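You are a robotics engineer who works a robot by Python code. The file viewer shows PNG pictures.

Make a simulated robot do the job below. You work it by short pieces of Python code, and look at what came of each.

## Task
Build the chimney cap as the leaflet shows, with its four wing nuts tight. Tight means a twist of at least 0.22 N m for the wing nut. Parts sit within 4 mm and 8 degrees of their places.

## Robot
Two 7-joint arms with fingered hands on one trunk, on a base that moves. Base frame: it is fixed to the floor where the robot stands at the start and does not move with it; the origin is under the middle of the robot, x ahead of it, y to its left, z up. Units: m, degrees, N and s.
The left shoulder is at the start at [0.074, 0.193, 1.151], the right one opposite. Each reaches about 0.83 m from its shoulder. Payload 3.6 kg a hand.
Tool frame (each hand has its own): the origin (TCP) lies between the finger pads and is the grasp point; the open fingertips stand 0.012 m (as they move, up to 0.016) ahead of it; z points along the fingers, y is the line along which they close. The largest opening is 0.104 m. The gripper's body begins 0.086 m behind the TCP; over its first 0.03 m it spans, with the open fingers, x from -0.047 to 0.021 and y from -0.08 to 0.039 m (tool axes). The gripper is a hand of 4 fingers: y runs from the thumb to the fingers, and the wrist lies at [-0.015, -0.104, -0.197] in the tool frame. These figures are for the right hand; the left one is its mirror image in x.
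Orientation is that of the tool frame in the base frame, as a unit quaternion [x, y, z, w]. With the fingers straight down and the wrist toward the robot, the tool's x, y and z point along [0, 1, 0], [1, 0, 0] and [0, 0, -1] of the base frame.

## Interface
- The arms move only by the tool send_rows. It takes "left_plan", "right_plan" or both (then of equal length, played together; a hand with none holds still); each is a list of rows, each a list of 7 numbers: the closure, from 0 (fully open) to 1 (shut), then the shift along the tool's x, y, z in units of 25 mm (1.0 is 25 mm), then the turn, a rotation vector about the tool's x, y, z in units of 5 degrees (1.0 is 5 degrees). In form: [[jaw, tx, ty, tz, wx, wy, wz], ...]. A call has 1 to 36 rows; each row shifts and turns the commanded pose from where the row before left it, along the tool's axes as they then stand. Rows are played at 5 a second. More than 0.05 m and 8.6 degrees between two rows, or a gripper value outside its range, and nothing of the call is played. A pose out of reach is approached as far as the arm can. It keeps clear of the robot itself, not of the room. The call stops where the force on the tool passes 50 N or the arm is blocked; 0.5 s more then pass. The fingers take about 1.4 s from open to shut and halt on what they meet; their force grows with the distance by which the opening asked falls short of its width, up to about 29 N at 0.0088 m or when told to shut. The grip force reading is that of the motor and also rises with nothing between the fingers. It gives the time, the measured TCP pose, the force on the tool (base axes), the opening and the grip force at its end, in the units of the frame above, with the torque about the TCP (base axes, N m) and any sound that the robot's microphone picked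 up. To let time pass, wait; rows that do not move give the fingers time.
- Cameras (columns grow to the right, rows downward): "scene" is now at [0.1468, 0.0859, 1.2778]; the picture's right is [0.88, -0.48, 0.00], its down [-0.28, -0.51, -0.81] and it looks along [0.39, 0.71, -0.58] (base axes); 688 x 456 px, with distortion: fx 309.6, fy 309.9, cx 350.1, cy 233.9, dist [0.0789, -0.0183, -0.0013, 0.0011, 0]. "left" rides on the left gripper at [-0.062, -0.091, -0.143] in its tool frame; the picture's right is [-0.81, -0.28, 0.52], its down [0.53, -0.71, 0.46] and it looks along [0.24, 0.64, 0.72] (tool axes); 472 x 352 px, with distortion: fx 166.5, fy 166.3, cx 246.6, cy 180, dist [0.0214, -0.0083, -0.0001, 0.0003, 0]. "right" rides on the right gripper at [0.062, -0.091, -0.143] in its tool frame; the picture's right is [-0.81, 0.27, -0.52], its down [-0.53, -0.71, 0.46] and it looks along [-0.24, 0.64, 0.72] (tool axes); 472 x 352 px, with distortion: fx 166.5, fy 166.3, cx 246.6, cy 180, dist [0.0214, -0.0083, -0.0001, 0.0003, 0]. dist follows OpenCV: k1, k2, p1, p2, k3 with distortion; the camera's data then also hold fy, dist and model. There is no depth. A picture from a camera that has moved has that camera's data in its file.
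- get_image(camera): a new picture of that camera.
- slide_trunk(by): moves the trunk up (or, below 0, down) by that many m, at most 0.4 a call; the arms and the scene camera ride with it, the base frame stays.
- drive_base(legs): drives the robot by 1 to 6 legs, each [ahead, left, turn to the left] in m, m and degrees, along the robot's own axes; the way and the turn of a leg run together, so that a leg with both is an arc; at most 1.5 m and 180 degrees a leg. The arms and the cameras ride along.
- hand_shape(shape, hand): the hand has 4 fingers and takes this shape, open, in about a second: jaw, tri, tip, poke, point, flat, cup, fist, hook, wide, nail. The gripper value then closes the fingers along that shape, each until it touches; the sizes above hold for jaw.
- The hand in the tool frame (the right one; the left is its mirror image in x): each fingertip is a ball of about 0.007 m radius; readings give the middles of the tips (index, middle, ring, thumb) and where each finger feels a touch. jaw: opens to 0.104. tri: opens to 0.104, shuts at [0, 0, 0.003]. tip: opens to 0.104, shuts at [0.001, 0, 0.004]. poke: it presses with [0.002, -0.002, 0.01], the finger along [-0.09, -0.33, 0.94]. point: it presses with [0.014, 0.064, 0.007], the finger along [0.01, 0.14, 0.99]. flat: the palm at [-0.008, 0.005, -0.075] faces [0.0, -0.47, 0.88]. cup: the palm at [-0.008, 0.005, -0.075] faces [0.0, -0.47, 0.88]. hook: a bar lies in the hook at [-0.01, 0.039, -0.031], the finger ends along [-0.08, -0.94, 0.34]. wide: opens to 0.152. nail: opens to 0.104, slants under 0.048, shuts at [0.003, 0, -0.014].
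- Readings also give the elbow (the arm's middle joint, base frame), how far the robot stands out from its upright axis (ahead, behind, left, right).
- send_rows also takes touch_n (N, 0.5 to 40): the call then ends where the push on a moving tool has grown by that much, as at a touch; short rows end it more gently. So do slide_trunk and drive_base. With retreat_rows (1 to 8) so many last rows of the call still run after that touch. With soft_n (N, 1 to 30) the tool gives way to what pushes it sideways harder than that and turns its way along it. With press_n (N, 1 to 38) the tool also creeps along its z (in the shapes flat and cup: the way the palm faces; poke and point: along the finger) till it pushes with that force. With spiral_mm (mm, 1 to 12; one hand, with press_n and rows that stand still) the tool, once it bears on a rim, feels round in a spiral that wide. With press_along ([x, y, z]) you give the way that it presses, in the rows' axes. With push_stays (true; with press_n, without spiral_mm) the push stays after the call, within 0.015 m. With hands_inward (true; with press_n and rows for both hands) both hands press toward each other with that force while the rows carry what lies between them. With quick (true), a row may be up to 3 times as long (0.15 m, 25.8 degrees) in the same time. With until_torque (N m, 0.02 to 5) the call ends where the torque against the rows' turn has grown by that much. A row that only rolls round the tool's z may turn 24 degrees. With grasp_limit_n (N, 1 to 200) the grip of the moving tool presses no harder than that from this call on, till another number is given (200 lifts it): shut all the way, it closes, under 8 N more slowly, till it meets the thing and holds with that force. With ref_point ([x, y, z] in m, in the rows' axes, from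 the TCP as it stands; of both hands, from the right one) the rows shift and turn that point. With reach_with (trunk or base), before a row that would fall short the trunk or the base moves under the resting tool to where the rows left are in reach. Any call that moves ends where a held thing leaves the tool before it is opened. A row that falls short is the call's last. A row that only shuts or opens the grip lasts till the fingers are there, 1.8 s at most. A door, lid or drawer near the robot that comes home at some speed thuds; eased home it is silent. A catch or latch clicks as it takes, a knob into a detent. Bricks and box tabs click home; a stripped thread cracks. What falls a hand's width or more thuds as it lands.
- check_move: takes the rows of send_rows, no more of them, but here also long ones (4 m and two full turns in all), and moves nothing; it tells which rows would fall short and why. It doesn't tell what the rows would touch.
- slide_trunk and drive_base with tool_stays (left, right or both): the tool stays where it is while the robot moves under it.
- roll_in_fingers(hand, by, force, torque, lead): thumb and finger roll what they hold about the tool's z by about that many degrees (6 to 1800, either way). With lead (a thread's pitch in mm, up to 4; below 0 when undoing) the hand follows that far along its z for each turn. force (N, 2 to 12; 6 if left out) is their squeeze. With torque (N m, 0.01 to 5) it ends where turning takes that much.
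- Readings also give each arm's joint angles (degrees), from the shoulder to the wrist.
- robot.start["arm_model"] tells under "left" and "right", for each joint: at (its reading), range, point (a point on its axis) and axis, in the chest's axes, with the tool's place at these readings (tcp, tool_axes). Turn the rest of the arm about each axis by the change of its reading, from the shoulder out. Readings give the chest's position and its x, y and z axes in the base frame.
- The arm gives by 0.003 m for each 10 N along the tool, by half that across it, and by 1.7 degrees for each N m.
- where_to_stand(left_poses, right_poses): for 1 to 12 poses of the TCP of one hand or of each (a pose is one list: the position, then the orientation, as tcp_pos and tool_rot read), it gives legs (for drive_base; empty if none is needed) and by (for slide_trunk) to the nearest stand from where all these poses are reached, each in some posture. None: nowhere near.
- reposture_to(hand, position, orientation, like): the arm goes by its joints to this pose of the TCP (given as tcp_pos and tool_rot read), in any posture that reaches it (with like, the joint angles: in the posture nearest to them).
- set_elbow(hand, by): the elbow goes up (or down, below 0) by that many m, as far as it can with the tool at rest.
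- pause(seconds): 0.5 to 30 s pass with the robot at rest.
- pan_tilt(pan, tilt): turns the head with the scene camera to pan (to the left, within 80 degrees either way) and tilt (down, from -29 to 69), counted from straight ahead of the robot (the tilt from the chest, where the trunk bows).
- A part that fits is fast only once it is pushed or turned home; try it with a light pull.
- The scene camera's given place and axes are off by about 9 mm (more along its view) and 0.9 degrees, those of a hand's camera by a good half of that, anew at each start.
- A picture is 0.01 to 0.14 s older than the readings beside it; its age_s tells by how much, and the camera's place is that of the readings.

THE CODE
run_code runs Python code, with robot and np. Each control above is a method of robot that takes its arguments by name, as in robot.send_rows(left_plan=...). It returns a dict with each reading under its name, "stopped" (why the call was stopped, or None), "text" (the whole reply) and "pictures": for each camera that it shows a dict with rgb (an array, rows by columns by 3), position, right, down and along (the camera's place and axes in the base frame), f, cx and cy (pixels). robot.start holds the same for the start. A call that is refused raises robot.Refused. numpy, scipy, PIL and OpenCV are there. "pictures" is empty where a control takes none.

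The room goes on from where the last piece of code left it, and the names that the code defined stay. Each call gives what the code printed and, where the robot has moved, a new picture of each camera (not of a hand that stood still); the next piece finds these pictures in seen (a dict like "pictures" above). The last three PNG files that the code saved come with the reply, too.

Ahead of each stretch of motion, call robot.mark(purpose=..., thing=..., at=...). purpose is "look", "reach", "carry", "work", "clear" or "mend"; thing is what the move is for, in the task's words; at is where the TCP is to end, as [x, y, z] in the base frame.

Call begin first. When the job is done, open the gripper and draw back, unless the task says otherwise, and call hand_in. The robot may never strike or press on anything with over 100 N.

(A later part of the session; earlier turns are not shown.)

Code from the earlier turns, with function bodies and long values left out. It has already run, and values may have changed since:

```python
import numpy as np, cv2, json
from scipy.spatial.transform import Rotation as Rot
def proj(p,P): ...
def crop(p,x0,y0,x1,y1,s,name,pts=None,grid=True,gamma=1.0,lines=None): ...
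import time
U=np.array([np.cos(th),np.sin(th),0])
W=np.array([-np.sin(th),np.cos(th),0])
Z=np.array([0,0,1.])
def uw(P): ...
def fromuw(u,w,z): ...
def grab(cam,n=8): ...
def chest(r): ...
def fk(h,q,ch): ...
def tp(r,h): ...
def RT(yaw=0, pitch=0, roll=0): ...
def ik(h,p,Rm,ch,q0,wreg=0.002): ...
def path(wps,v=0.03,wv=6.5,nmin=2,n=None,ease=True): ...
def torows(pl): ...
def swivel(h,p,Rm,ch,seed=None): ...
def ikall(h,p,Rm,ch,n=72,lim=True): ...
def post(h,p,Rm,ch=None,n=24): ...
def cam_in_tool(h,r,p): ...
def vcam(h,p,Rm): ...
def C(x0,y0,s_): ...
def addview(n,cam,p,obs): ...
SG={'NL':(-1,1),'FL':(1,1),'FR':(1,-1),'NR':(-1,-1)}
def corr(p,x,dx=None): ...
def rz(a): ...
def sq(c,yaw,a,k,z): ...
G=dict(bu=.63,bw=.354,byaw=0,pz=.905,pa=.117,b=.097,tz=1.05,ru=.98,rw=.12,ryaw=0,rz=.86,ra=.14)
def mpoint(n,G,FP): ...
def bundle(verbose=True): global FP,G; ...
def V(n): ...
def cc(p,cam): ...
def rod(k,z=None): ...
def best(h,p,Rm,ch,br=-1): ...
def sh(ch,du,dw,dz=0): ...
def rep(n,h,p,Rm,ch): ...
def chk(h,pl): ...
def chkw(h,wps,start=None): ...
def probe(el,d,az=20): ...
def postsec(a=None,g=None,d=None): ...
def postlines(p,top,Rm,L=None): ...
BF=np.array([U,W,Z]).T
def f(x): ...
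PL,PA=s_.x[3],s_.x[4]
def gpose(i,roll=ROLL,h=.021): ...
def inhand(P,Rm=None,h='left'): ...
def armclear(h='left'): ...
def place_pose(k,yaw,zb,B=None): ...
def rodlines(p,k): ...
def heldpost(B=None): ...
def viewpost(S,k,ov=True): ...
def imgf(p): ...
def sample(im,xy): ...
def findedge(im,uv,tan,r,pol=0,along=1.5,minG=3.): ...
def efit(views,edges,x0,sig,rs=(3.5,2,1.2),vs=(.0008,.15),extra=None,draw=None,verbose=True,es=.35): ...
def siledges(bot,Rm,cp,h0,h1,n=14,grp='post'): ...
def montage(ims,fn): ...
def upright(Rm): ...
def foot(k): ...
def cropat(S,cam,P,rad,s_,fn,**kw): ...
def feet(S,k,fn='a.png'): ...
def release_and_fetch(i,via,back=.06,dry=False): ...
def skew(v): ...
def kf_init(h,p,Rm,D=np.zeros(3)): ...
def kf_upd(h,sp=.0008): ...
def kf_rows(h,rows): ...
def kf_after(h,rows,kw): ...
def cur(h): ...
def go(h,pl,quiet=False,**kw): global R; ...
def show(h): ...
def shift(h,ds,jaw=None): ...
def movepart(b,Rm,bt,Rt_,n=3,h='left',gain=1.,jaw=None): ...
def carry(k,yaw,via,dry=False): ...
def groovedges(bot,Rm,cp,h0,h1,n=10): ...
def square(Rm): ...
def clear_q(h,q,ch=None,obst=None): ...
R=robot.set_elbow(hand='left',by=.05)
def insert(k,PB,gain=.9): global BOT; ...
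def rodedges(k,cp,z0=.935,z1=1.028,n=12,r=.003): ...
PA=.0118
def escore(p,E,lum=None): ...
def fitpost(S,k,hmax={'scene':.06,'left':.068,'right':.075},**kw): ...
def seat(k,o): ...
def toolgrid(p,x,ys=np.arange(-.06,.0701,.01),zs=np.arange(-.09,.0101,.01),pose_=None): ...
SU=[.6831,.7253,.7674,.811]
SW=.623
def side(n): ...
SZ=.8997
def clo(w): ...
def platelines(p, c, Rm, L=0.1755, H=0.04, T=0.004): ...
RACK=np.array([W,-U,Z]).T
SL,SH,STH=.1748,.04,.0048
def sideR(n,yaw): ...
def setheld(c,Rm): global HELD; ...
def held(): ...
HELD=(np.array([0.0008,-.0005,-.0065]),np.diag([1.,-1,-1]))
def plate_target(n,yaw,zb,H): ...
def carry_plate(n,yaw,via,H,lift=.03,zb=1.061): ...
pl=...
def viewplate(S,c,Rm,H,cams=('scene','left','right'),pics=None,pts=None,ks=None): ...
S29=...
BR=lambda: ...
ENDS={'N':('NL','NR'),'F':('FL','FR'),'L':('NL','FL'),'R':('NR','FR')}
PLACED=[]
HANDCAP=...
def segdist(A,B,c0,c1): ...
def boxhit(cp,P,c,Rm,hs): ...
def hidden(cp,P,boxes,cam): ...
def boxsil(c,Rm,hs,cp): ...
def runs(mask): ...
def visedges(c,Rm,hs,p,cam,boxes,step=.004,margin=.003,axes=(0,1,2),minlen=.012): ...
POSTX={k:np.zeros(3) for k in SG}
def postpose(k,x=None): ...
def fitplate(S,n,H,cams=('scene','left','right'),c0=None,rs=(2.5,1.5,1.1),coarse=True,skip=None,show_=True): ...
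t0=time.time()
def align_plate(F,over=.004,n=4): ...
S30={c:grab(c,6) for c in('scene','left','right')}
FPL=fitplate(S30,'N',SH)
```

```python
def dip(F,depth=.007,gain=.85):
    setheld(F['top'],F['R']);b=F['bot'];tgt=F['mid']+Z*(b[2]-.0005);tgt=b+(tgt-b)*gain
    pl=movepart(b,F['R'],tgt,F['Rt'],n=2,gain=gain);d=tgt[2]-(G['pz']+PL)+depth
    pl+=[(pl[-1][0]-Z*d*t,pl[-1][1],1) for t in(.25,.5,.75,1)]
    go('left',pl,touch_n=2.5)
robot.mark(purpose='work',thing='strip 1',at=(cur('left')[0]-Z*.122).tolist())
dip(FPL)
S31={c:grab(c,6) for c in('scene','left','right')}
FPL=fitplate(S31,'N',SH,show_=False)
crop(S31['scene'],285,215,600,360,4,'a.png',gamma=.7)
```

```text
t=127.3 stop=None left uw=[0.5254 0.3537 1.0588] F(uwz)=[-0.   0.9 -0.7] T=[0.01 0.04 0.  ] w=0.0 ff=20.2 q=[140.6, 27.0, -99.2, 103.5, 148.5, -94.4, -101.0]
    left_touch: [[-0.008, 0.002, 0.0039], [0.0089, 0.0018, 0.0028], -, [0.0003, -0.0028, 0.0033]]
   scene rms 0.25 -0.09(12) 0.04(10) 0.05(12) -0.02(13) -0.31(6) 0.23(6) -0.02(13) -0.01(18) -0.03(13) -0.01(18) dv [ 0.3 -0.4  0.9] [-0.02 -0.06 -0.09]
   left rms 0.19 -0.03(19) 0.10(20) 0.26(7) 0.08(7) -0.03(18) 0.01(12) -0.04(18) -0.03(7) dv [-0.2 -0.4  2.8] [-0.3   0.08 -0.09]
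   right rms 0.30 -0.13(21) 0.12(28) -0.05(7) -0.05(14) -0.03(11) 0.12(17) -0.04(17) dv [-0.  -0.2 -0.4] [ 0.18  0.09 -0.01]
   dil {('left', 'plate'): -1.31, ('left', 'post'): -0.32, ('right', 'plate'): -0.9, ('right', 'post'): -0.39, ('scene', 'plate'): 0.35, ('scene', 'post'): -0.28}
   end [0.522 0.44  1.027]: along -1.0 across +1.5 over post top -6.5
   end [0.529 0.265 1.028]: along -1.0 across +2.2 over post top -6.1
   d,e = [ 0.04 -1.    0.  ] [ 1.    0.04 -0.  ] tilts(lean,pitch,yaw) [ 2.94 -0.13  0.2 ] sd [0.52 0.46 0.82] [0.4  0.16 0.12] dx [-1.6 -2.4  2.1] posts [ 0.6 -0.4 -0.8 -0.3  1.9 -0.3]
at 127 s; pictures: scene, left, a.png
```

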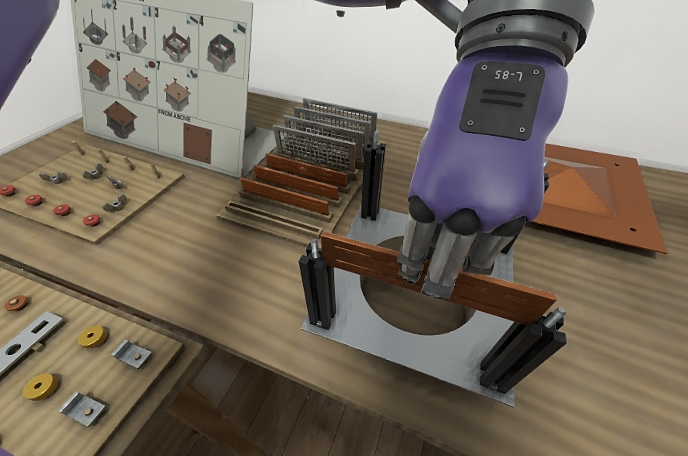

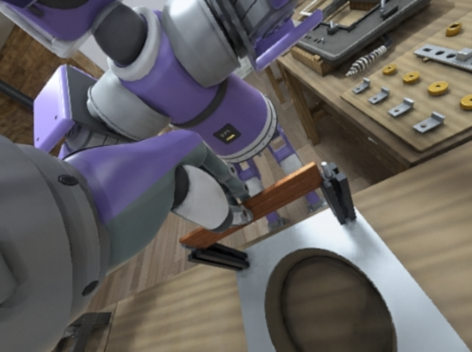

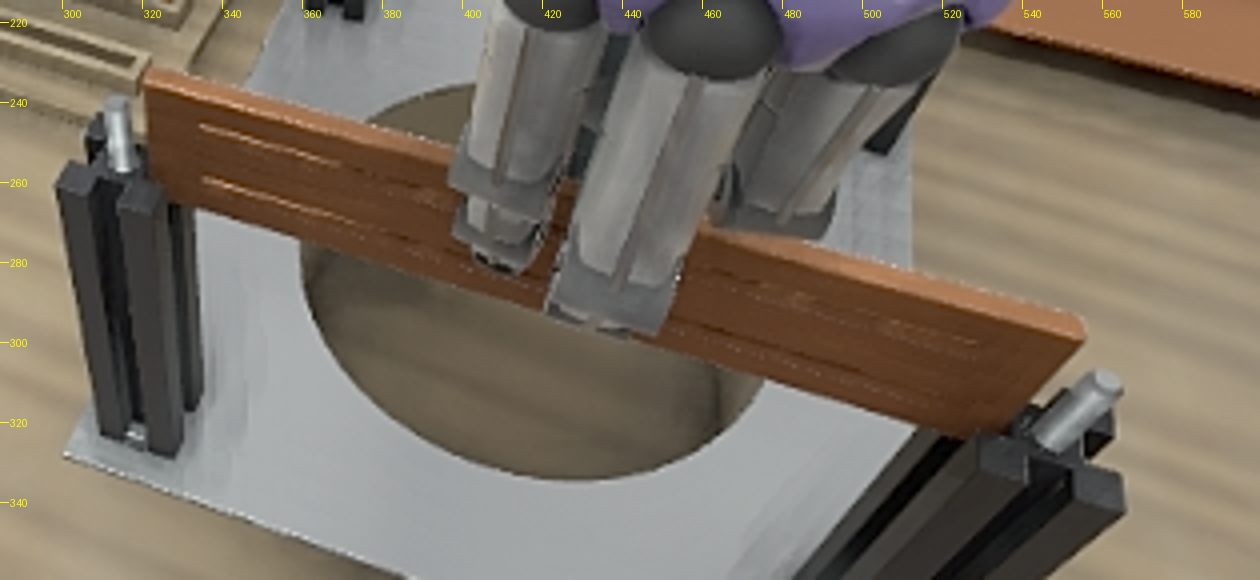

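```python
def slide_plate(H,zb,first=(0,0),touch=5):
    c,Rm=held();d=c[2]-H-zb-.006
    n=max(2,int(np.ceil(d/.0125)))
    go('left',shift('left',[(first[0],first[1],-d/n)]+[(0,0,-d/n)]*(n-1)+[(0,0,-.004)]*3),touch_n=touch);armclear()
    c,Rm=held();print('   lower edge over its seat mm',round((c[2]-H-zb)*1000,1))
slide_plate(SH,G['pz'],first=(-.0008,0))
S32={c:grab(c,4) for c in('scene','left','right')}
viewplate(S32,side('N')+Z*(G['pz']+SH),FPL['Rt'],SH,cams=('scene','left'))
```

```text
t=132.8 stop=stopped in row 12 (left hand): the force on the tool changed by as much as was asked; the commanded pose now lies on the row's line, as far along as the tool got left uw=[0.5224 0.3535 0.9469] F(uwz)=[-0.3 -1.4  1.8] T=[-0.   -0.04  0.07] w=0.0 ff=20.2 q=[128.4, 26.6, -105.7, 106.5, 135.4, -84.6, -104.4]
    left_touch: [[-0.0072, 0.0003, 0.0038], [0.0062, 0.001, 0.0023], -, [0.0011, -0.0047, 0.0031]]
   elbow [0.556 0.617 1.202] wrist [0.639 0.346 1.138] axis-to-rod {'NL': 0.139, 'FL': 0.14, 'FR': 0.141, 'NR': 0.166}
   lower edge over its seat mm -1.5
scene crop 297 283 5
left crop 152 136 6
at 133 s; pictures: scene, left, a.png, b.png
```

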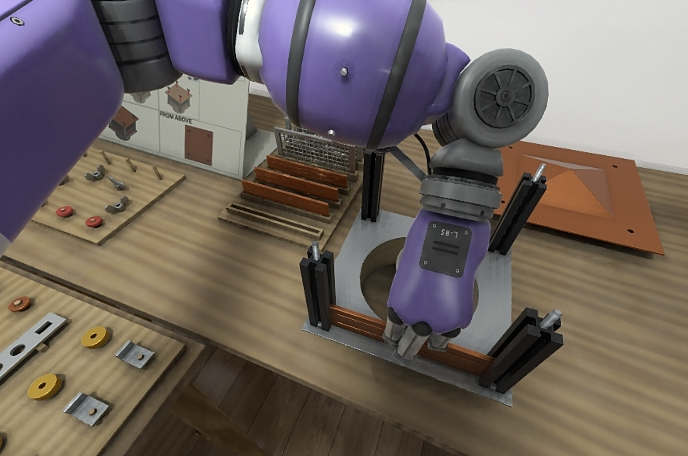

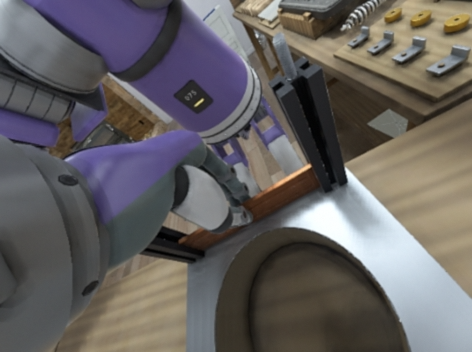

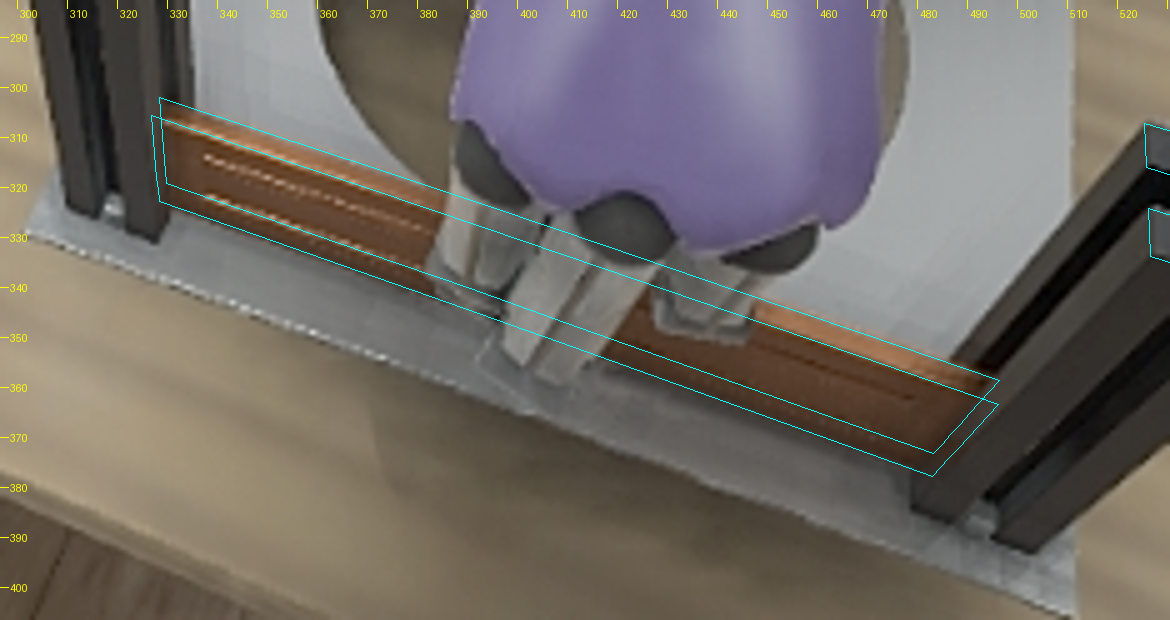

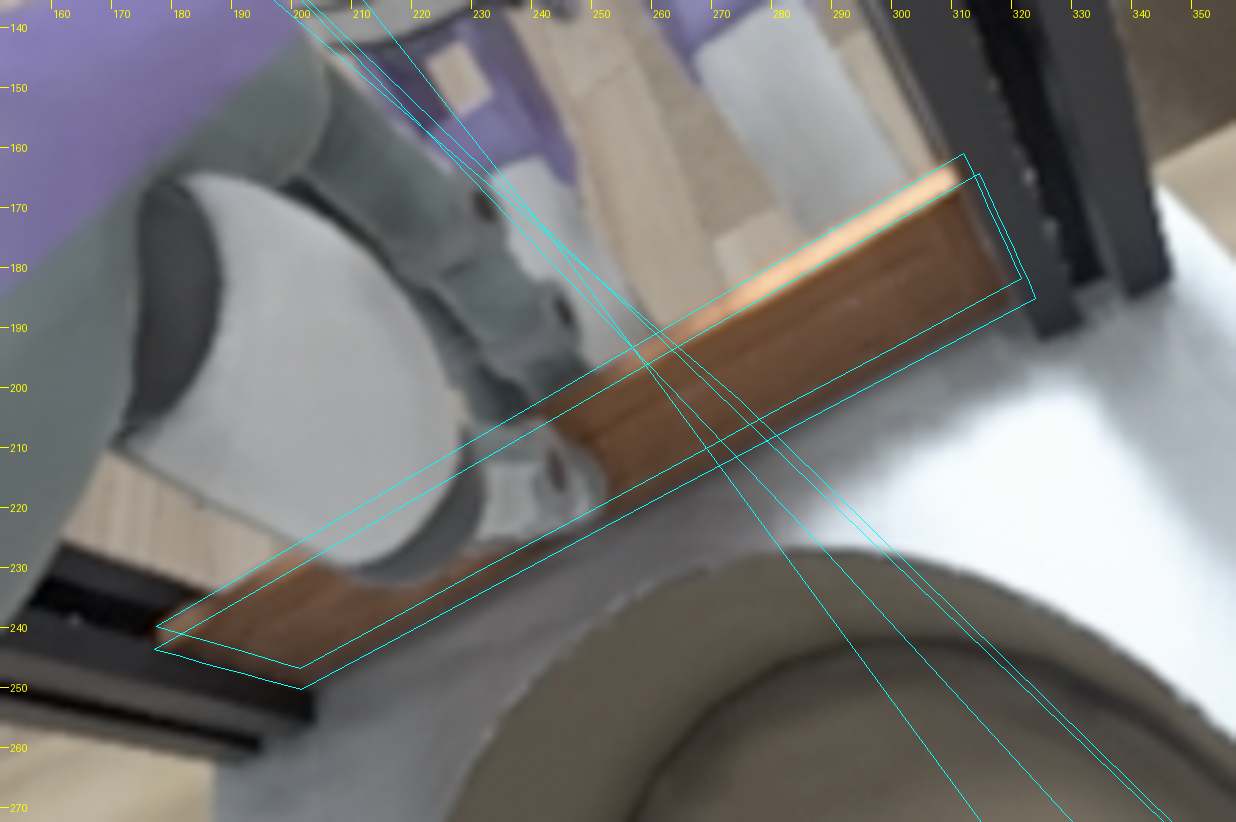

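```python
PLACED.append((side('N')+Z*(G['pz']+SH/2),FPL['Rt'],np.array([SL/2,STH/2+.001,SH/2])))
def fetch_plate(name,prev,G_,RS,via,zup=1.085,over=.028,w=.014,dry=False):
    p0,R0_,_=cur('left');j=clo(w);up=p0*[1,1,0]+Z*zup
    pl=path([(p0,R0_,j),(p0+Z*min(.04,(zup-p0[2])*.5),R0_,j),(up,R0_,j)]+[(a,b,j) for a,b in via]+[(G_+Z*(over+.04),RS,j),(G_+Z*over,RS,j)],v=.036,wv=7)
    print(len(pl));r_=chk('left',pl+[(G_,RS,0)])
    if dry or 'every row' not in r_['text']: return None
    robot.mark(purpose='clear',thing=prev,at=up.tolist())
    go('left',[[j,0,0,0,0,0,0]],quiet=True)
    robot.mark(purpose='reach',thing=name,at=G_.tolist())
    go('left',pl);armclear();print(R['left_fingertips'],'err',(uw(tp(R,'left')[0]-pl[-1][0])*1000).round(1))
    return {c:grab(c,6) for c in('scene','left')}
RS=RT(-180);GS=fromuw(SU[1],SW,SZ-.010+.0035)+RS[:,1]*.0015
S33=fetch_plate('strip 2','strip 1',GS,RS,[(fromuw(.60,.48,1.10),RT(-179)),(fromuw(.69,.60,1.04),RT(-180))])
if S33:
    pp=cc(S33['left'],'left')
    crop(S33['left'],160,110,400,300,5,'a.png',gamma=.7,lines=sum([platelines(pp,fromuw(u,SW,SZ),RACK,L=SL,H=.028,T=STH) for u in SU[1:3]],[]))
```

```text
19
   CHECK: every row is in reach
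t=138.3 stop=None left uw=[0.724  0.6237 0.9216] F(uwz)=[-0.7 -0.1  0.2] T=[-0.   -0.01 -0.02] w=0.0133 ff=0.1 q=[129.1, 30.2, -126.4, 47.4, 125.8, -110.2, -168.5]
   elbow [0.548 0.637 1.186] wrist [0.829 0.608 1.119] axis-to-rod {'NL': 0.2, 'FL': 0.187, 'FR': 0.363, 'NR': 0.354}
[[-0.0074, 0.0134, 0.0037], [0.0079, 0.0139, 0.0038], [0.025, -0.0065, -0.0561], [-0.0005, -0.0152, 0.0033]] err [0.2 0.7 0.4]
at 138 s; pictures: scene, left, a.png
```

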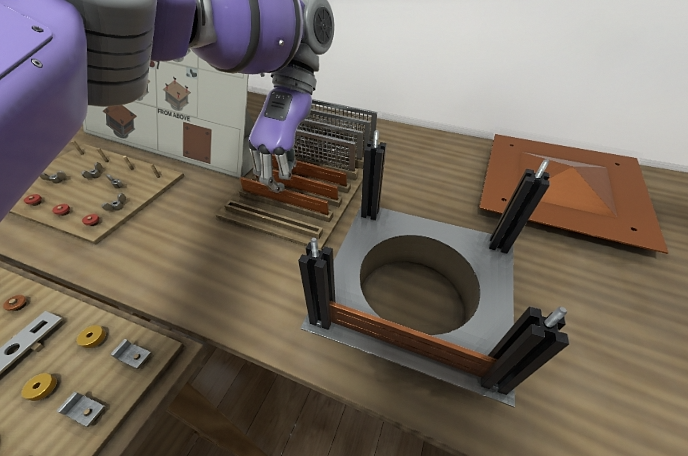

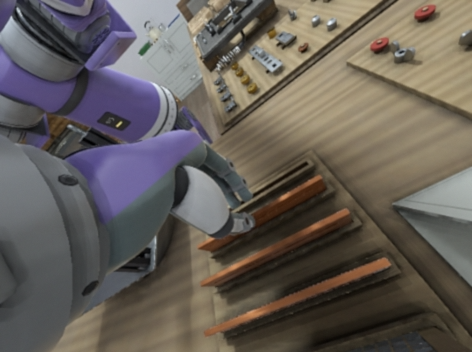

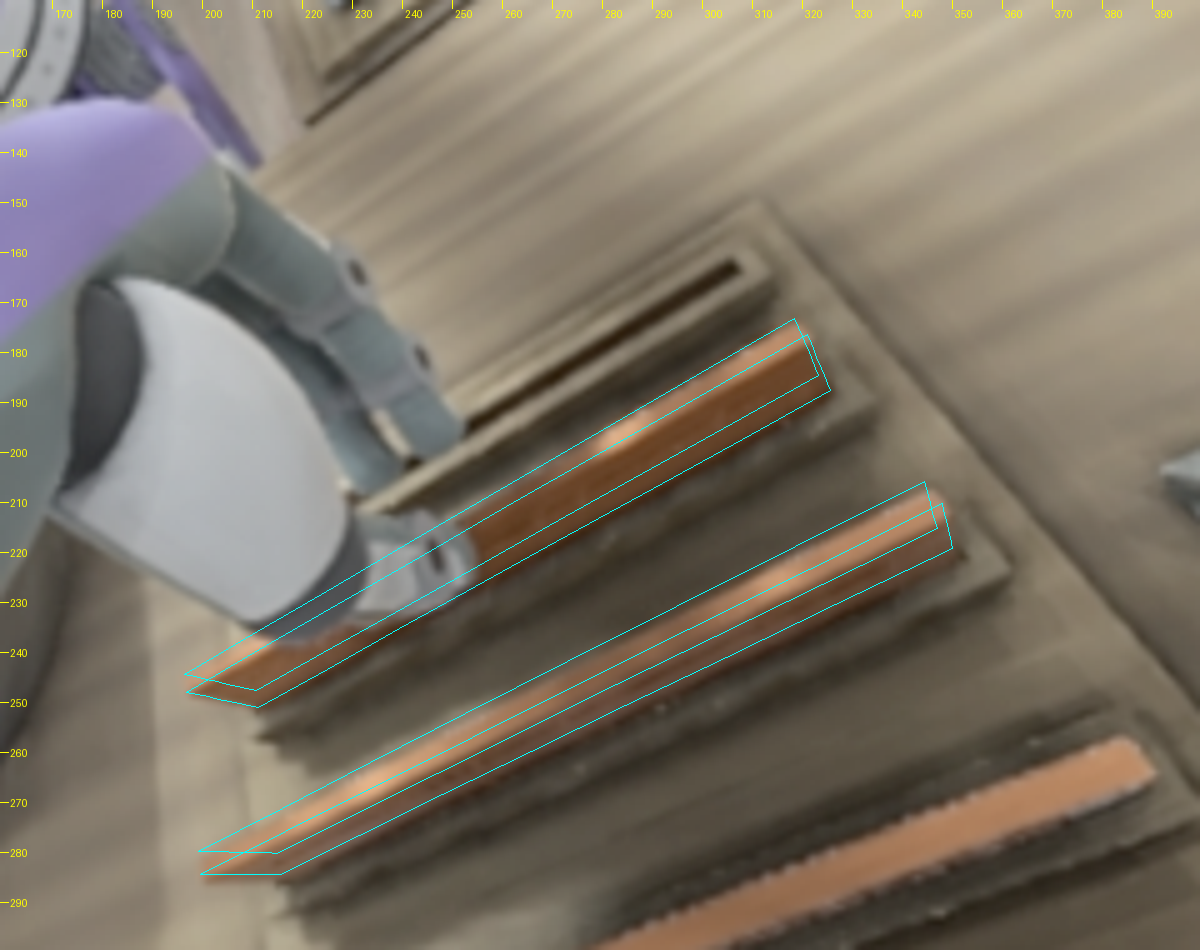

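```python
def pinch(d=(0,0),over=.028):
    global HELD
    go('left',shift('left',[(d[0],d[1],-(over-.02)),(0,0,-.01),(0,0,-.006),(0,0,-.004)]),touch_n=3)
    if R['stopped']: return False
    go('left',[[1,0,0,0,0,0,0]],grasp_limit_n=20)
    HELD=(np.array([0.0008,-.0003,-.0065]),np.diag([1.,-1,-1]))
    return R['left_finger_force']>10
if pinch((.0003,0)):
    pl=carry_plate('R',-90,[(fromuw(.70,.62,1.02),RT(-175)),(fromuw(.65,.53,1.11),RT(-150)),(fromuw(.625,.36,1.115),RT(-105))],SH)
    if pl:
        robot.mark(purpose='carry',thing='strip 2',at=pl[-1][0].tolist())
        go('left',pl);armclear()
        S34={c:grab(c,6) for c in('scene','left','right')}
        FPL=fitplate(S34,'R',SH)
```

```text
t=139.8 stop=None left uw=[0.7243 0.6225 0.8933] F(uwz)=[-0.3  0.5  0. ] T=[ 0.    0.04 -0.03] w=0.0133 ff=0.2 q=[125.6, 29.7, -125.5, 46.0, 124.6, -108.0, -169.1]
t=141.3 stop=None left uw=[0.7242 0.6224 0.8932] F(uwz)=[-0.3 -0.1 -0.2] T=[-0.04  0.    0.02] w=0.0 ff=20.0 q=[125.6, 29.7, -125.5, 46.0, 124.6, -107.9, -169.0]
    left_mean force: [0.0, 0.05, 0.25]
    left_touch: [[-0.0102, 0.0031, 0.0039], [0.0067, 0.0027, 0.0031], -, [-0.0008, -0.0033, 0.0028]]
24
   CHECK: every row is in reach
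t=146.3 stop=None left uw=[0.6209 0.259  1.0948] F(uwz)=[-0.9 -0.7 -0.5] T=[ 0.01 -0.    0.01] w=0.0 ff=19.9 q=[148.8, 29.4, -101.1, 103.9, 127.3, -52.7, -19.5]
    left_touch: [[-0.0078, 0.0028, 0.0045], [0.0067, 0.003, 0.0032], -, [-0.0011, -0.0029, 0.0031]]
   elbow [0.52 0.63 1.29] wrist [0.633 0.364 1.292] axis-to-rod {'NL': 0.241, 'FL': 0.259, 'FR': 0.271, 'NR': 0.281}
   scene rms 0.29 0.00(27) -0.01(17) 0.10(2) -0.04(8) 0.08(15) -0.04(18) -0.06(18) 0.02(17) dv [ 0.4 -0.9  0.6] [ 0.04  0.05 -0.08]
   left rms 0.22 -0.01(21) -0.15(3) -0.00(17) 0.01(2) 0.12(8) -0.01(8) -0.06(18) -0.00(18) 0.16(14) -0.11(12) dv [ 0.2 -0.8  1.3] [-0.21  0.36 -0.02]
   right rms 0.35 0.36(10) -0.25(15) -0.02(39) -0.49(3) 0.22(8) 0.08(17) -0.11(17) -0.04(18) 0.08(18) dv [ 0.3 -1.1  0.7] [ 0.03  0.08 -0.06]
   dil {('left', 'plate'): -0.32, ('left', 'post'): -0.5, ('right', 'plate'): -0.82, ('right', 'post'): -0.4, ('scene', 'plate'): -0.58, ('scene', 'post'): -0.37}
   end [0.534 0.253 1.061]: along -0.6 across -3.8 over post top +27.1
   end [0.709 0.265 1.061]: along -0.7 across +2.2 over post top +27.0
   d,e = [1.   0.04 0.  ] [-0.04  1.    0.  ] tilts(lean,pitch,yaw) [2.19 0.07 1.98] sd [0.35 0.48 0.93] [0.36 0.13 0.12] dx [-0.3 -1.7 -0.4] posts [-0.1  0.5  3.7 -0.2 -0.3 -0.4]
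scene crop 514 100 5
left crop 154 131 6
right crop 14 86 6
at 146 s; pictures: scene, left, a.png, b.png, c.png
```

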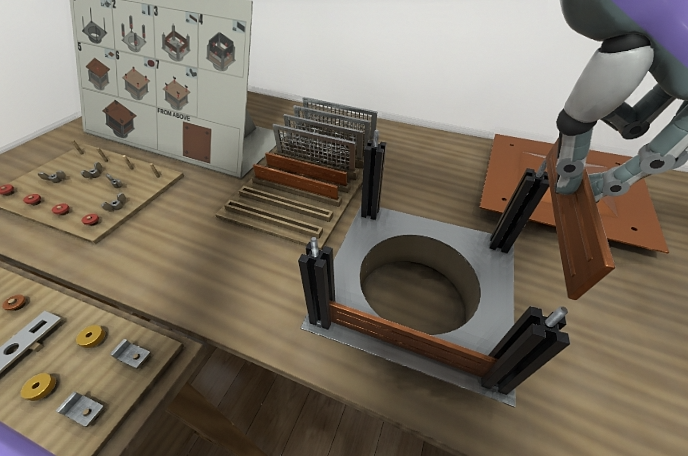

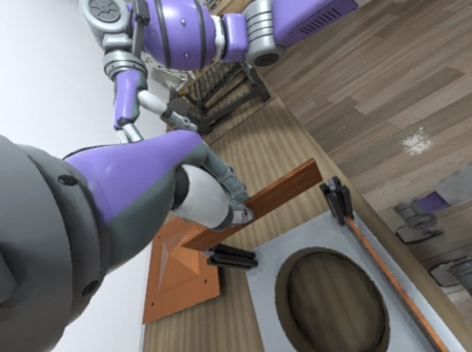

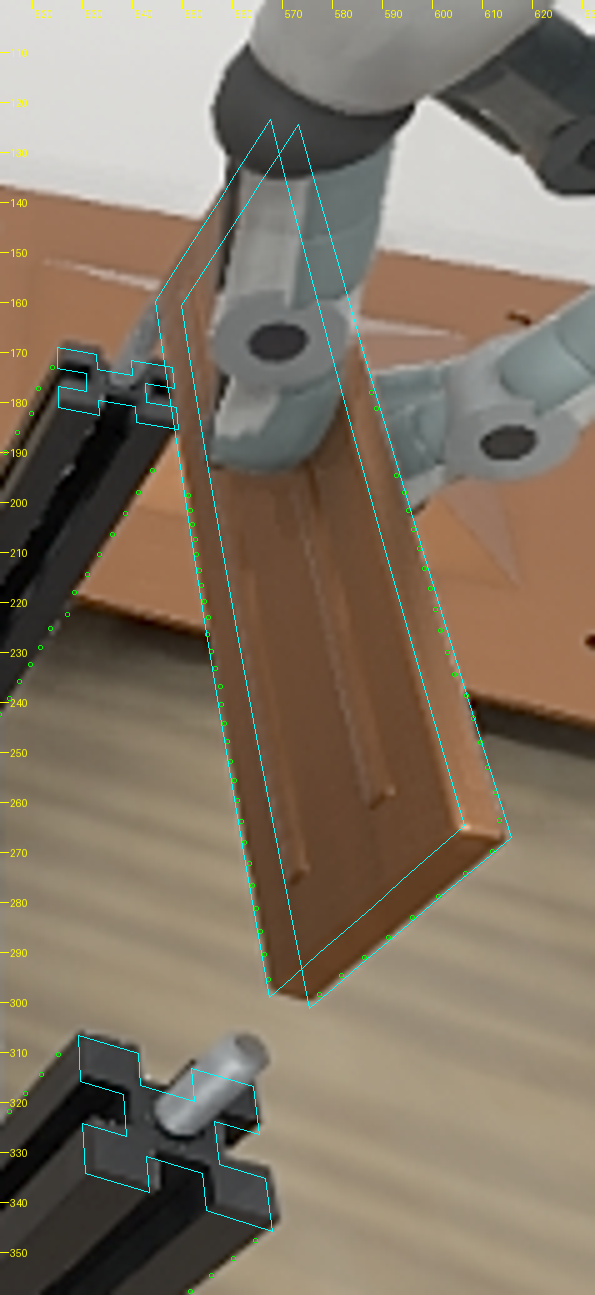

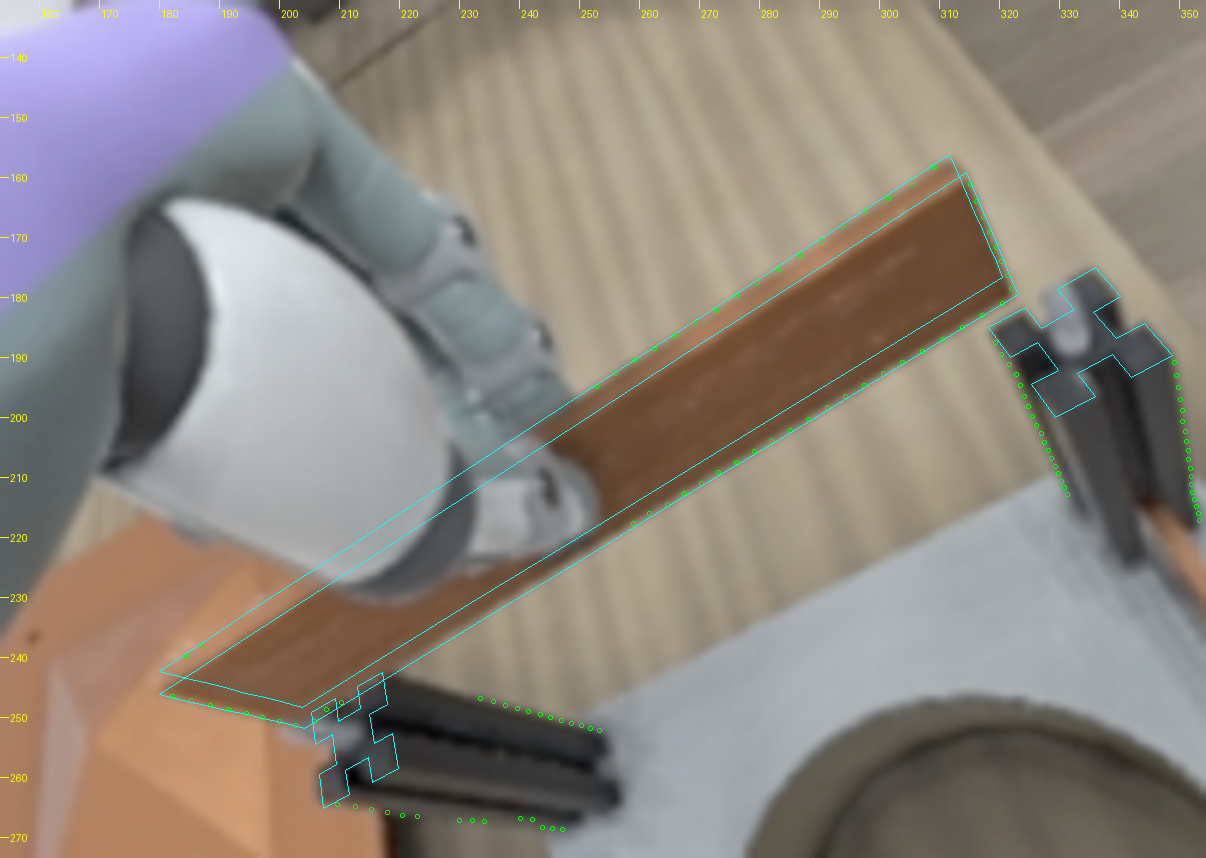

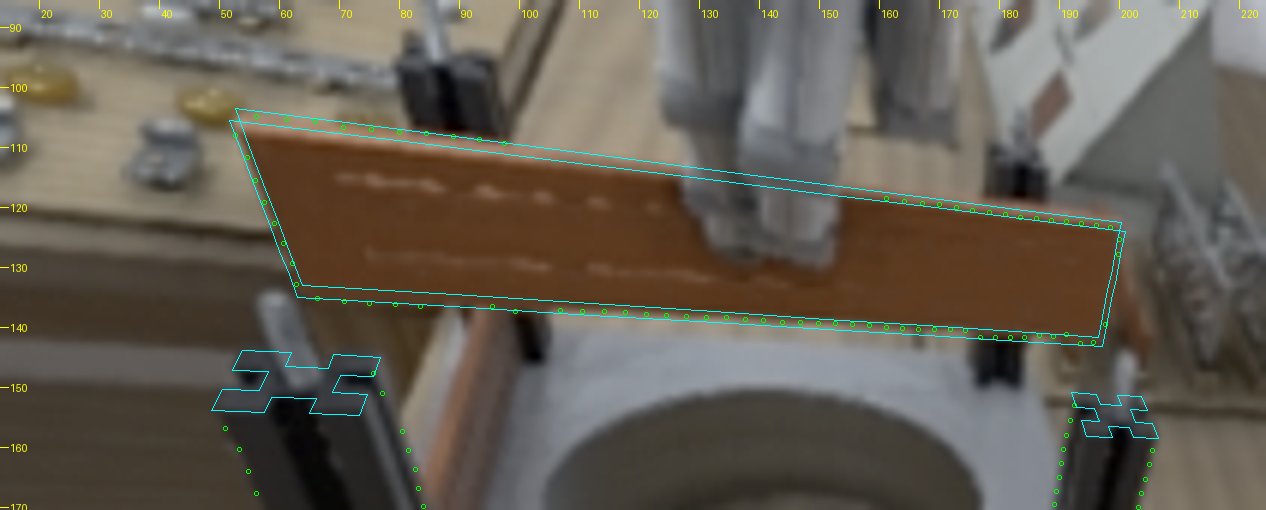

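```python
STH,SH,SL=.004,.0393,.174;PA=.0116
FPL=fitplate(S34,'R',SH,c0=(FPL['top'],FPL['R']),coarse=False,rs=(1.5,1.1),show_=False)
align_plate(FPL)
S35={c:grab(c,6) for c in('scene','left','right')}
FPL=fitplate(S35,'R',SH)
```

```text
scene rms 0.28 -0.02(25) 0.05(17) 0.04(3) - 0.02(15) -0.04(18) -0.06(18) 0.03(17) dv [ 0.7 -0.8  1.1] [ 0.08  0.07 -0.11]
   left rms 0.22 -0.03(20) -0.11(2) 0.01(17) 0.04(2) 0.12(8) 0.05(8) -0.07(18) -0.02(18) 0.08(14) -0.06(12) dv [ 0.3 -0.8  1.2] [-0.17  0.3  -0.02]
   right rms 0.40 0.46(10) -0.25(12) -0.06(40) -0.33(4) 0.26(8) 0.09(18) -0.08(17) -0.03(18) 0.09(18) dv [ 0.5 -2.1  0.4] [-0.01  0.06 -0.01]
   dil {('left', 'plate'): -0.03, ('left', 'post'): -0.28, ('right', 'plate'): -0.38, ('right', 'post'): -0.22, ('scene', 'plate'): -0.05, ('scene', 'post'): -0.02}
   end [0.534 0.254 1.063]: along -0.7 across -3.0 over post top +28.6
   end [0.708 0.266 1.062]: along -0.8 across +2.7 over post top +28.2
   d,e = [1.   0.04 0.  ] [-0.04  1.    0.  ] tilts(lean,pitch,yaw) [2.55 0.18 1.86] sd [0.36 0.55 0.98] [0.53 0.15 0.14] dx [-0.   0.4  0.7] posts [-0.   0.5  3.1 -0.4 -0.3 -1.2]
t=147.5 stop=None left uw=[0.6236 0.2615 1.0692] F(uwz)=[ 0.8  0.2 -0.8] T=[ 0.01 -0.01 -0.02] w=0.0 ff=20.4 q=[144.4, 31.6, -100.9, 106.1, 125.4, -49.4, -22.8]
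    left_touch: [[-0.0092, 0.0029, 0.0039], [0.0102, 0.0035, 0.0029], -, [-0.0006, -0.0032, 0.0037]]
   scene rms 0.28 -0.03(23) -0.03(18) 0.23(2) -0.02(10) -0.02(8) 0.09(15) -0.04(18) -0.09(16) 0.09(11) dv [ 0.4 -0.1  0.4] [ 0.12  0.03 -0.22]
   left rms 0.17 -0.04(20) -0.03(18) 0.01(8) -0.03(8) -0.15(12) 0.10(18) 0.09(17) -0.14(9) dv [-0.3  0.5  0.9] [-0.04  0.1  -0.02]
   right rms 0.33 -0.11(13) -0.00(14) 0.07(41) -0.53(7) 0.61(7) 0.09(17) -0.13(17) -0.02(18) 0.05(16) dv [ 0.3 -2.1  0.1] [0.04 0.1  0.05]
   dil {('left', 'plate'): 0.03, ('left', 'post'): -0.25, ('right', 'plate'): -0.94, ('right', 'post'): -0.23, ('scene', 'plate'): 0.16, ('scene', 'post'): 0.04}
   end [0.535 0.261 1.037]: along +0.5 across +4.7 over post top +3.4
   end [0.709 0.259 1.037]: along +0.3 across -4.6 over post top +3.0
   d,e = [1.   0.04 0.  ] [-0.04  1.    0.  ] tilts(lean,pitch,yaw) [ 0.43  0.11 -3.07] sd [0.37 0.35 0.91] [0.31 0.14 0.11] dx [-1.6 -1.2  0.4] posts [-0.   0.   3.5 -0.6 -0.1 -1.3]
scene crop 506 124 5
left crop 155 134 6
right crop 27 104 7
at 148 s; pictures: scene, left, a.png, b.png, c.png
```

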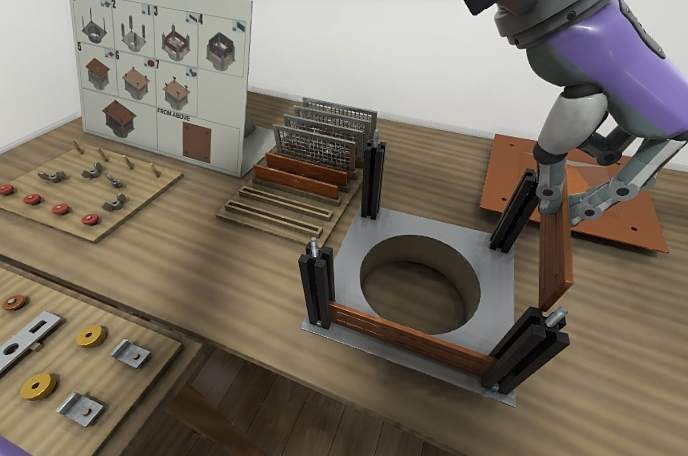

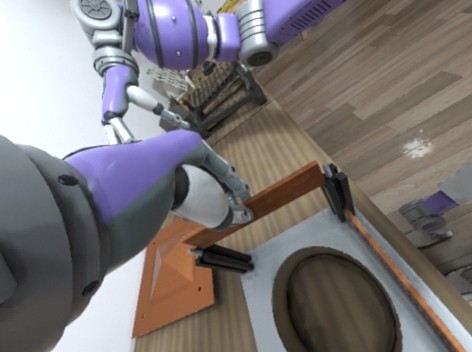

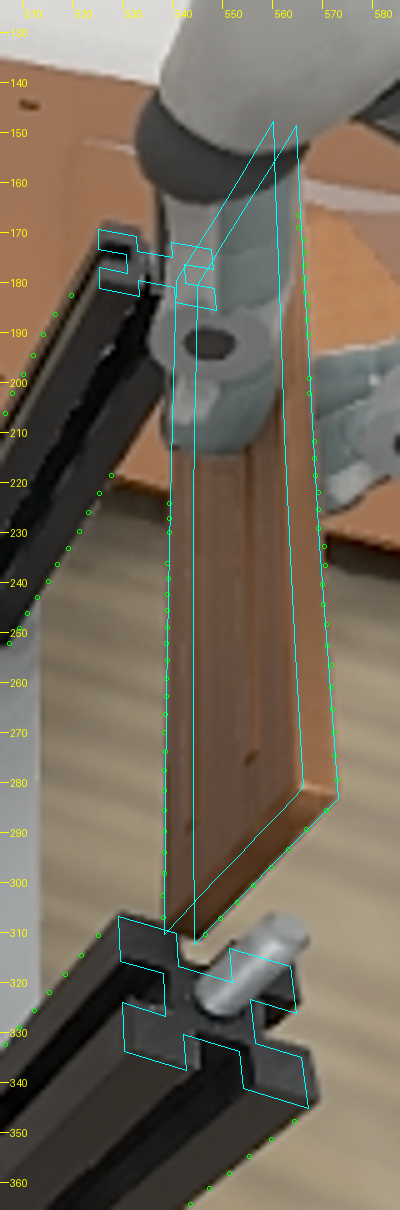

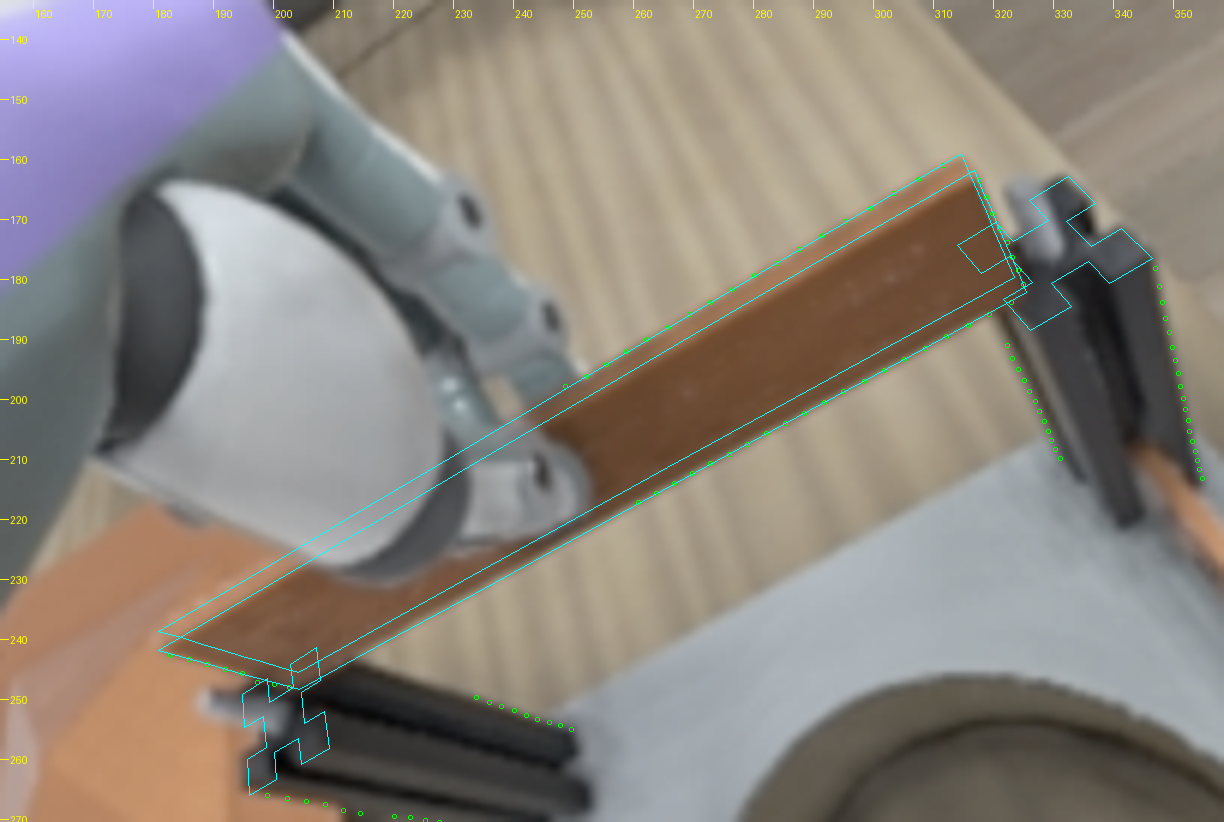

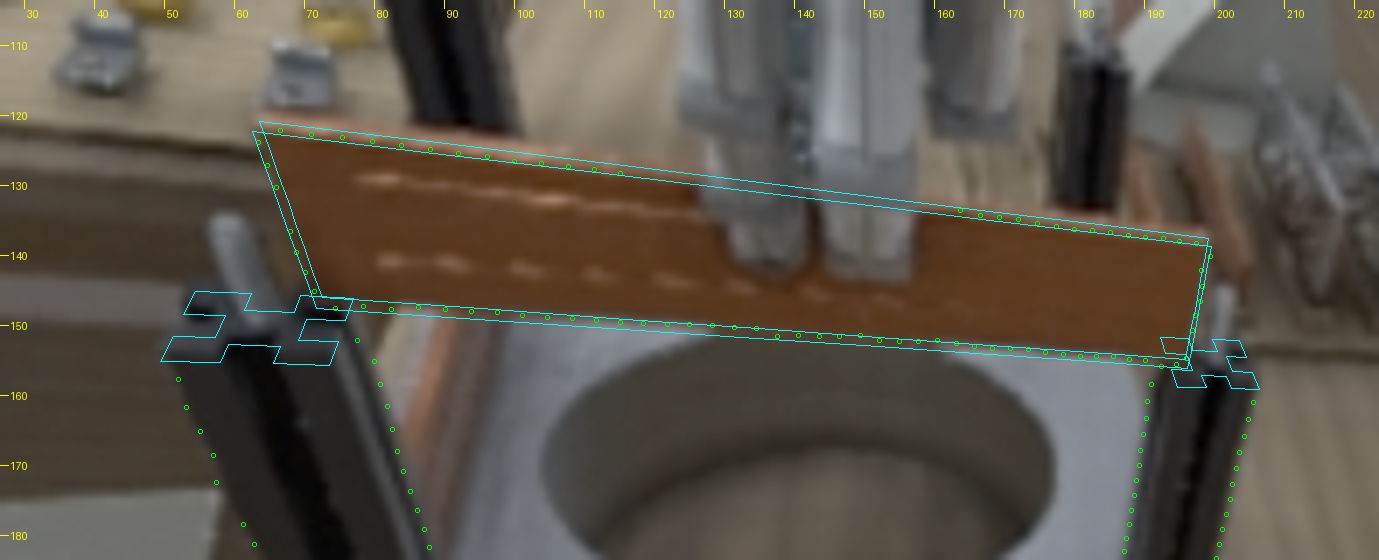

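```python
setheld(FPL['top'],FPL['R']);print(R['left_fingertips'])
R=robot.pause(seconds=1.0);show('left');print(R['left_fingertips'])
S36={c:grab(c,6) for c in('scene','left','right')}
FPL=fitplate(S36,'R',SH,cams=('scene','left'),show_=False)
d=np.abs(S36['left']['f32']-S35['left']['f32']).mean(2)
crop(np.clip(np.dstack([d*8]*3),0,255).astype(np.uint8),150,120,360,280,5,'a.png')
```

```text
[[-0.009, 0.0062, 0.0041], [0.0093, 0.0073, 0.0036], [0.0254, -0.0045, -0.0662], [0.0, -0.007, 0.0027]]
t=148.5 stop=None left uw=[0.6234 0.2613 1.0689] F(uwz)=[ 0.2 -0.6 -1. ] T=[-0.02  0.01  0.  ] w=0.0 ff=20.3 q=[144.4, 31.5, -100.9, 106.1, 125.3, -49.4, -22.7]
    left_mean force: [-0.15, -0.21, -1.27]
    left_touch: [[-0.009, 0.003, 0.0035], [0.0091, 0.003, 0.0028], -, [-0.0009, -0.0031, 0.0026]]
[[-0.009, 0.0062, 0.0041], [0.0093, 0.0073, 0.0036], [0.0254, -0.0045, -0.0662], [-0.0008, -0.0059, 0.0029]]
   scene rms 0.27 -0.01(24) -0.02(17) 0.23(3) 0.11(10) -0.01(8) 0.08(15) -0.02(18) -0.11(16) -0.02(11) dv [ 0.5 -0.4  0.1] [ 0.14  0.01 -0.23]
   left rms 0.16 -0.01(20) -0.02(18) -0.04(8) -0.04(8) -0.15(12) 0.09(18) 0.12(16) -0.15(9) dv [-0.1 -0.   0.4] [-0.06  0.08 -0.07]
   dil {('left', 'plate'): -0.03, ('left', 'post'): 0.01, ('scene', 'plate'): 0.18, ('scene', 'post'): 0.29}
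   end [0.535 0.262 1.038]: along -0.4 across +5.0 over post top +4.4
   end [0.708 0.258 1.037]: along -0.7 across -4.9 over post top +3.1
   d,e = [1.   0.04 0.  ] [-0.04  1.    0.  ] tilts(lean,pitch,yaw) [ 0.51  0.41 -3.27] sd [0.42 0.43 0.92] [0.32 0.27 0.17] dx [-0.4  0.4  0.9] posts [-0.2  0.5 -0.6 -0.  -0.2 -5.6]
at 149 s; pictures: scene, a.png
```

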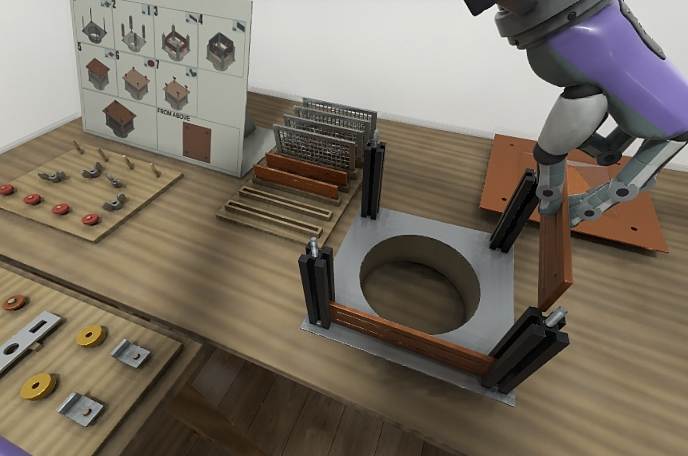

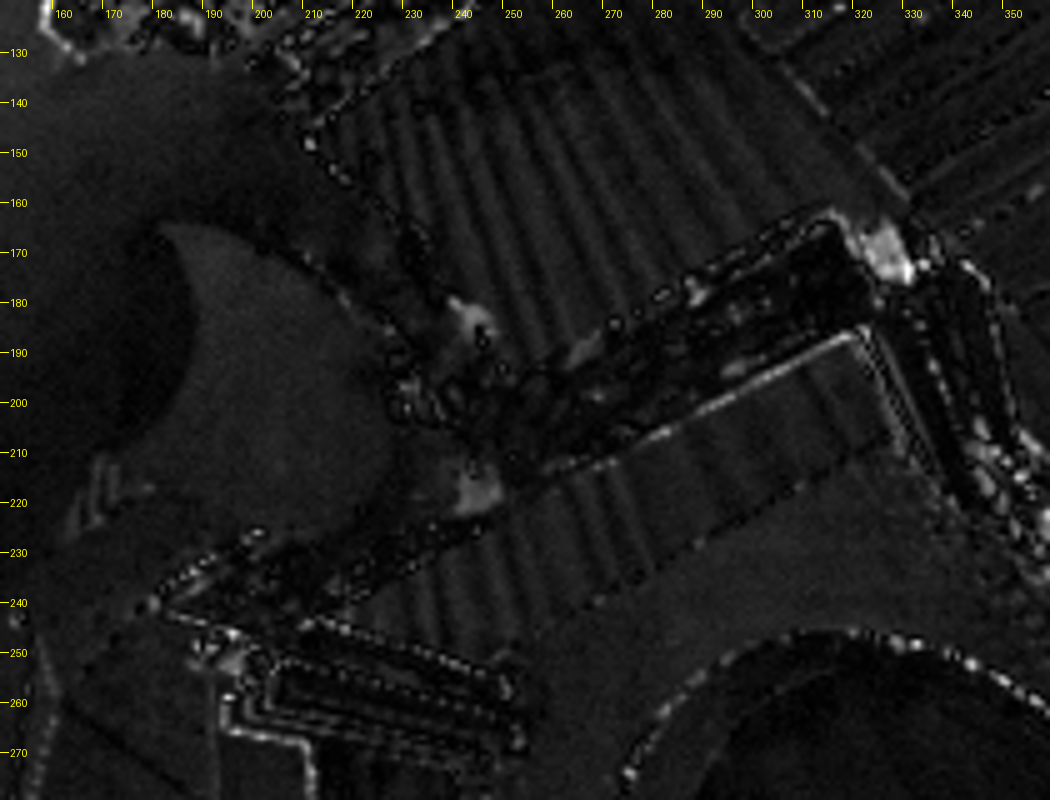

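```python
FPL=fitplate(S36,'R',SH,show_=False)
align_plate(FPL,over=.003,n=2)
S37={c:grab(c,6) for c in('scene','left','right')}
FPL=fitplate(S37,'R',SH,show_=False)
viewplate(S37,FPL['top'],FPL['R'],SH,cams=('scene','left'))
```

```text
scene rms 0.31 -0.00(25) -0.11(18) 0.24(3) 0.13(10) -0.03(8) 0.10(15) -0.01(18) -0.26(16) 0.10(11) dv [0.7 0.  0.3] [ 0.16  0.   -0.31]
   left rms 0.22 -0.02(20) -0.01(18) 0.03(8) -0.07(8) -0.20(12) 0.09(18) 0.12(16) -0.17(9) dv [-0.4  0.2  0.4] [-0.03  0.11 -0.02]
   right rms 0.27 -0.07(11) 0.10(10) -0.03(41) -0.09(8) -0.09(7) 0.20(17) -0.04(17) -0.02(18) 0.04(16) dv [ 0.2 -0.4 -0. ] [0.09 0.14 0.03]
   dil {('left', 'plate'): 0.04, ('left', 'post'): -0.27, ('right', 'plate'): 0.17, ('right', 'post'): -0.16, ('scene', 'plate'): 0.19, ('scene', 'post'): -0.03}
   end [0.535 0.262 1.038]: along -0.1 across +5.0 over post top +3.8
   end [0.709 0.258 1.037]: along -0.4 across -5.0 over post top +2.8
   d,e = [1.   0.04 0.  ] [-0.04  1.    0.  ] tilts(lean,pitch,yaw) [ 0.48  0.31 -3.3 ] sd [0.34 0.35 0.74] [0.3  0.14 0.12] dx [-0.2  0.3  0.5] posts [-0.2  0.2  3.5 -0.1 -0.1 -2.2]
t=149.3 stop=None left uw=[0.6233 0.2606 1.0682] F(uwz)=[ 0.4 -0.  -0.8] T=[ 0.03  0.02 -0.04] w=0.0 ff=19.6 q=[147.4, 32.0, -103.9, 108.2, 124.4, -45.8, -18.5]
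    left_touch: [[-0.0093, 0.002, 0.0037], [0.0105, 0.003, 0.0032], -, [0.0001, -0.0028, 0.0036]]
   scene rms 0.30 -0.01(24) -0.03(22) -0.04(8) 0.11(15) -0.03(18) -0.20(16) 0.11(11) dv [ 0.5 -0.2  0.6] [ 0.08 -0.01 -0.21]
   left rms 0.23 -0.03(21) -0.02(20) - 0.10(7) 0.03(7) -0.14(14) -0.01(18) 0.11(17) -0.12(9) dv [ 0.1 -0.6  0.5] [0.01 0.17 0.01]
   right rms 0.29 -0.05(13) 0.10(11) -0.02(41) 0.02(8) -0.01(6) 0.12(17) -0.05(17) -0.02(18) -0.02(17) dv [ 0.2 -0.6  0.1] [ 0.16  0.12 -0.02]
   dil {('left', 'plate'): -0.01, ('left', 'post'): -0.19, ('right', 'plate'): 0.2, ('right', 'post'): -0.16, ('scene', 'plate'): 0.11, ('scene', 'post'): 0.0}
   end [0.535 0.258 1.037]: along -0.3 across +0.8 over post top +3.0
   end [0.709 0.264 1.037]: along -0.3 across +0.5 over post top +2.9
   d,e = [1.   0.04 0.  ] [-0.04  1.    0.  ] tilts(lean,pitch,yaw) [ 0.29  0.06 -0.12] sd [0.33 0.38 0.79] [0.34 0.14 0.12] dx [-0.2  1.6  0.3] posts [-0.1  0.3  3.4 -0.1 -0.1 -1.9]
scene crop 509 121 5
left crop 155 134 6
at 149 s; pictures: scene, left, a.png, b.png
```

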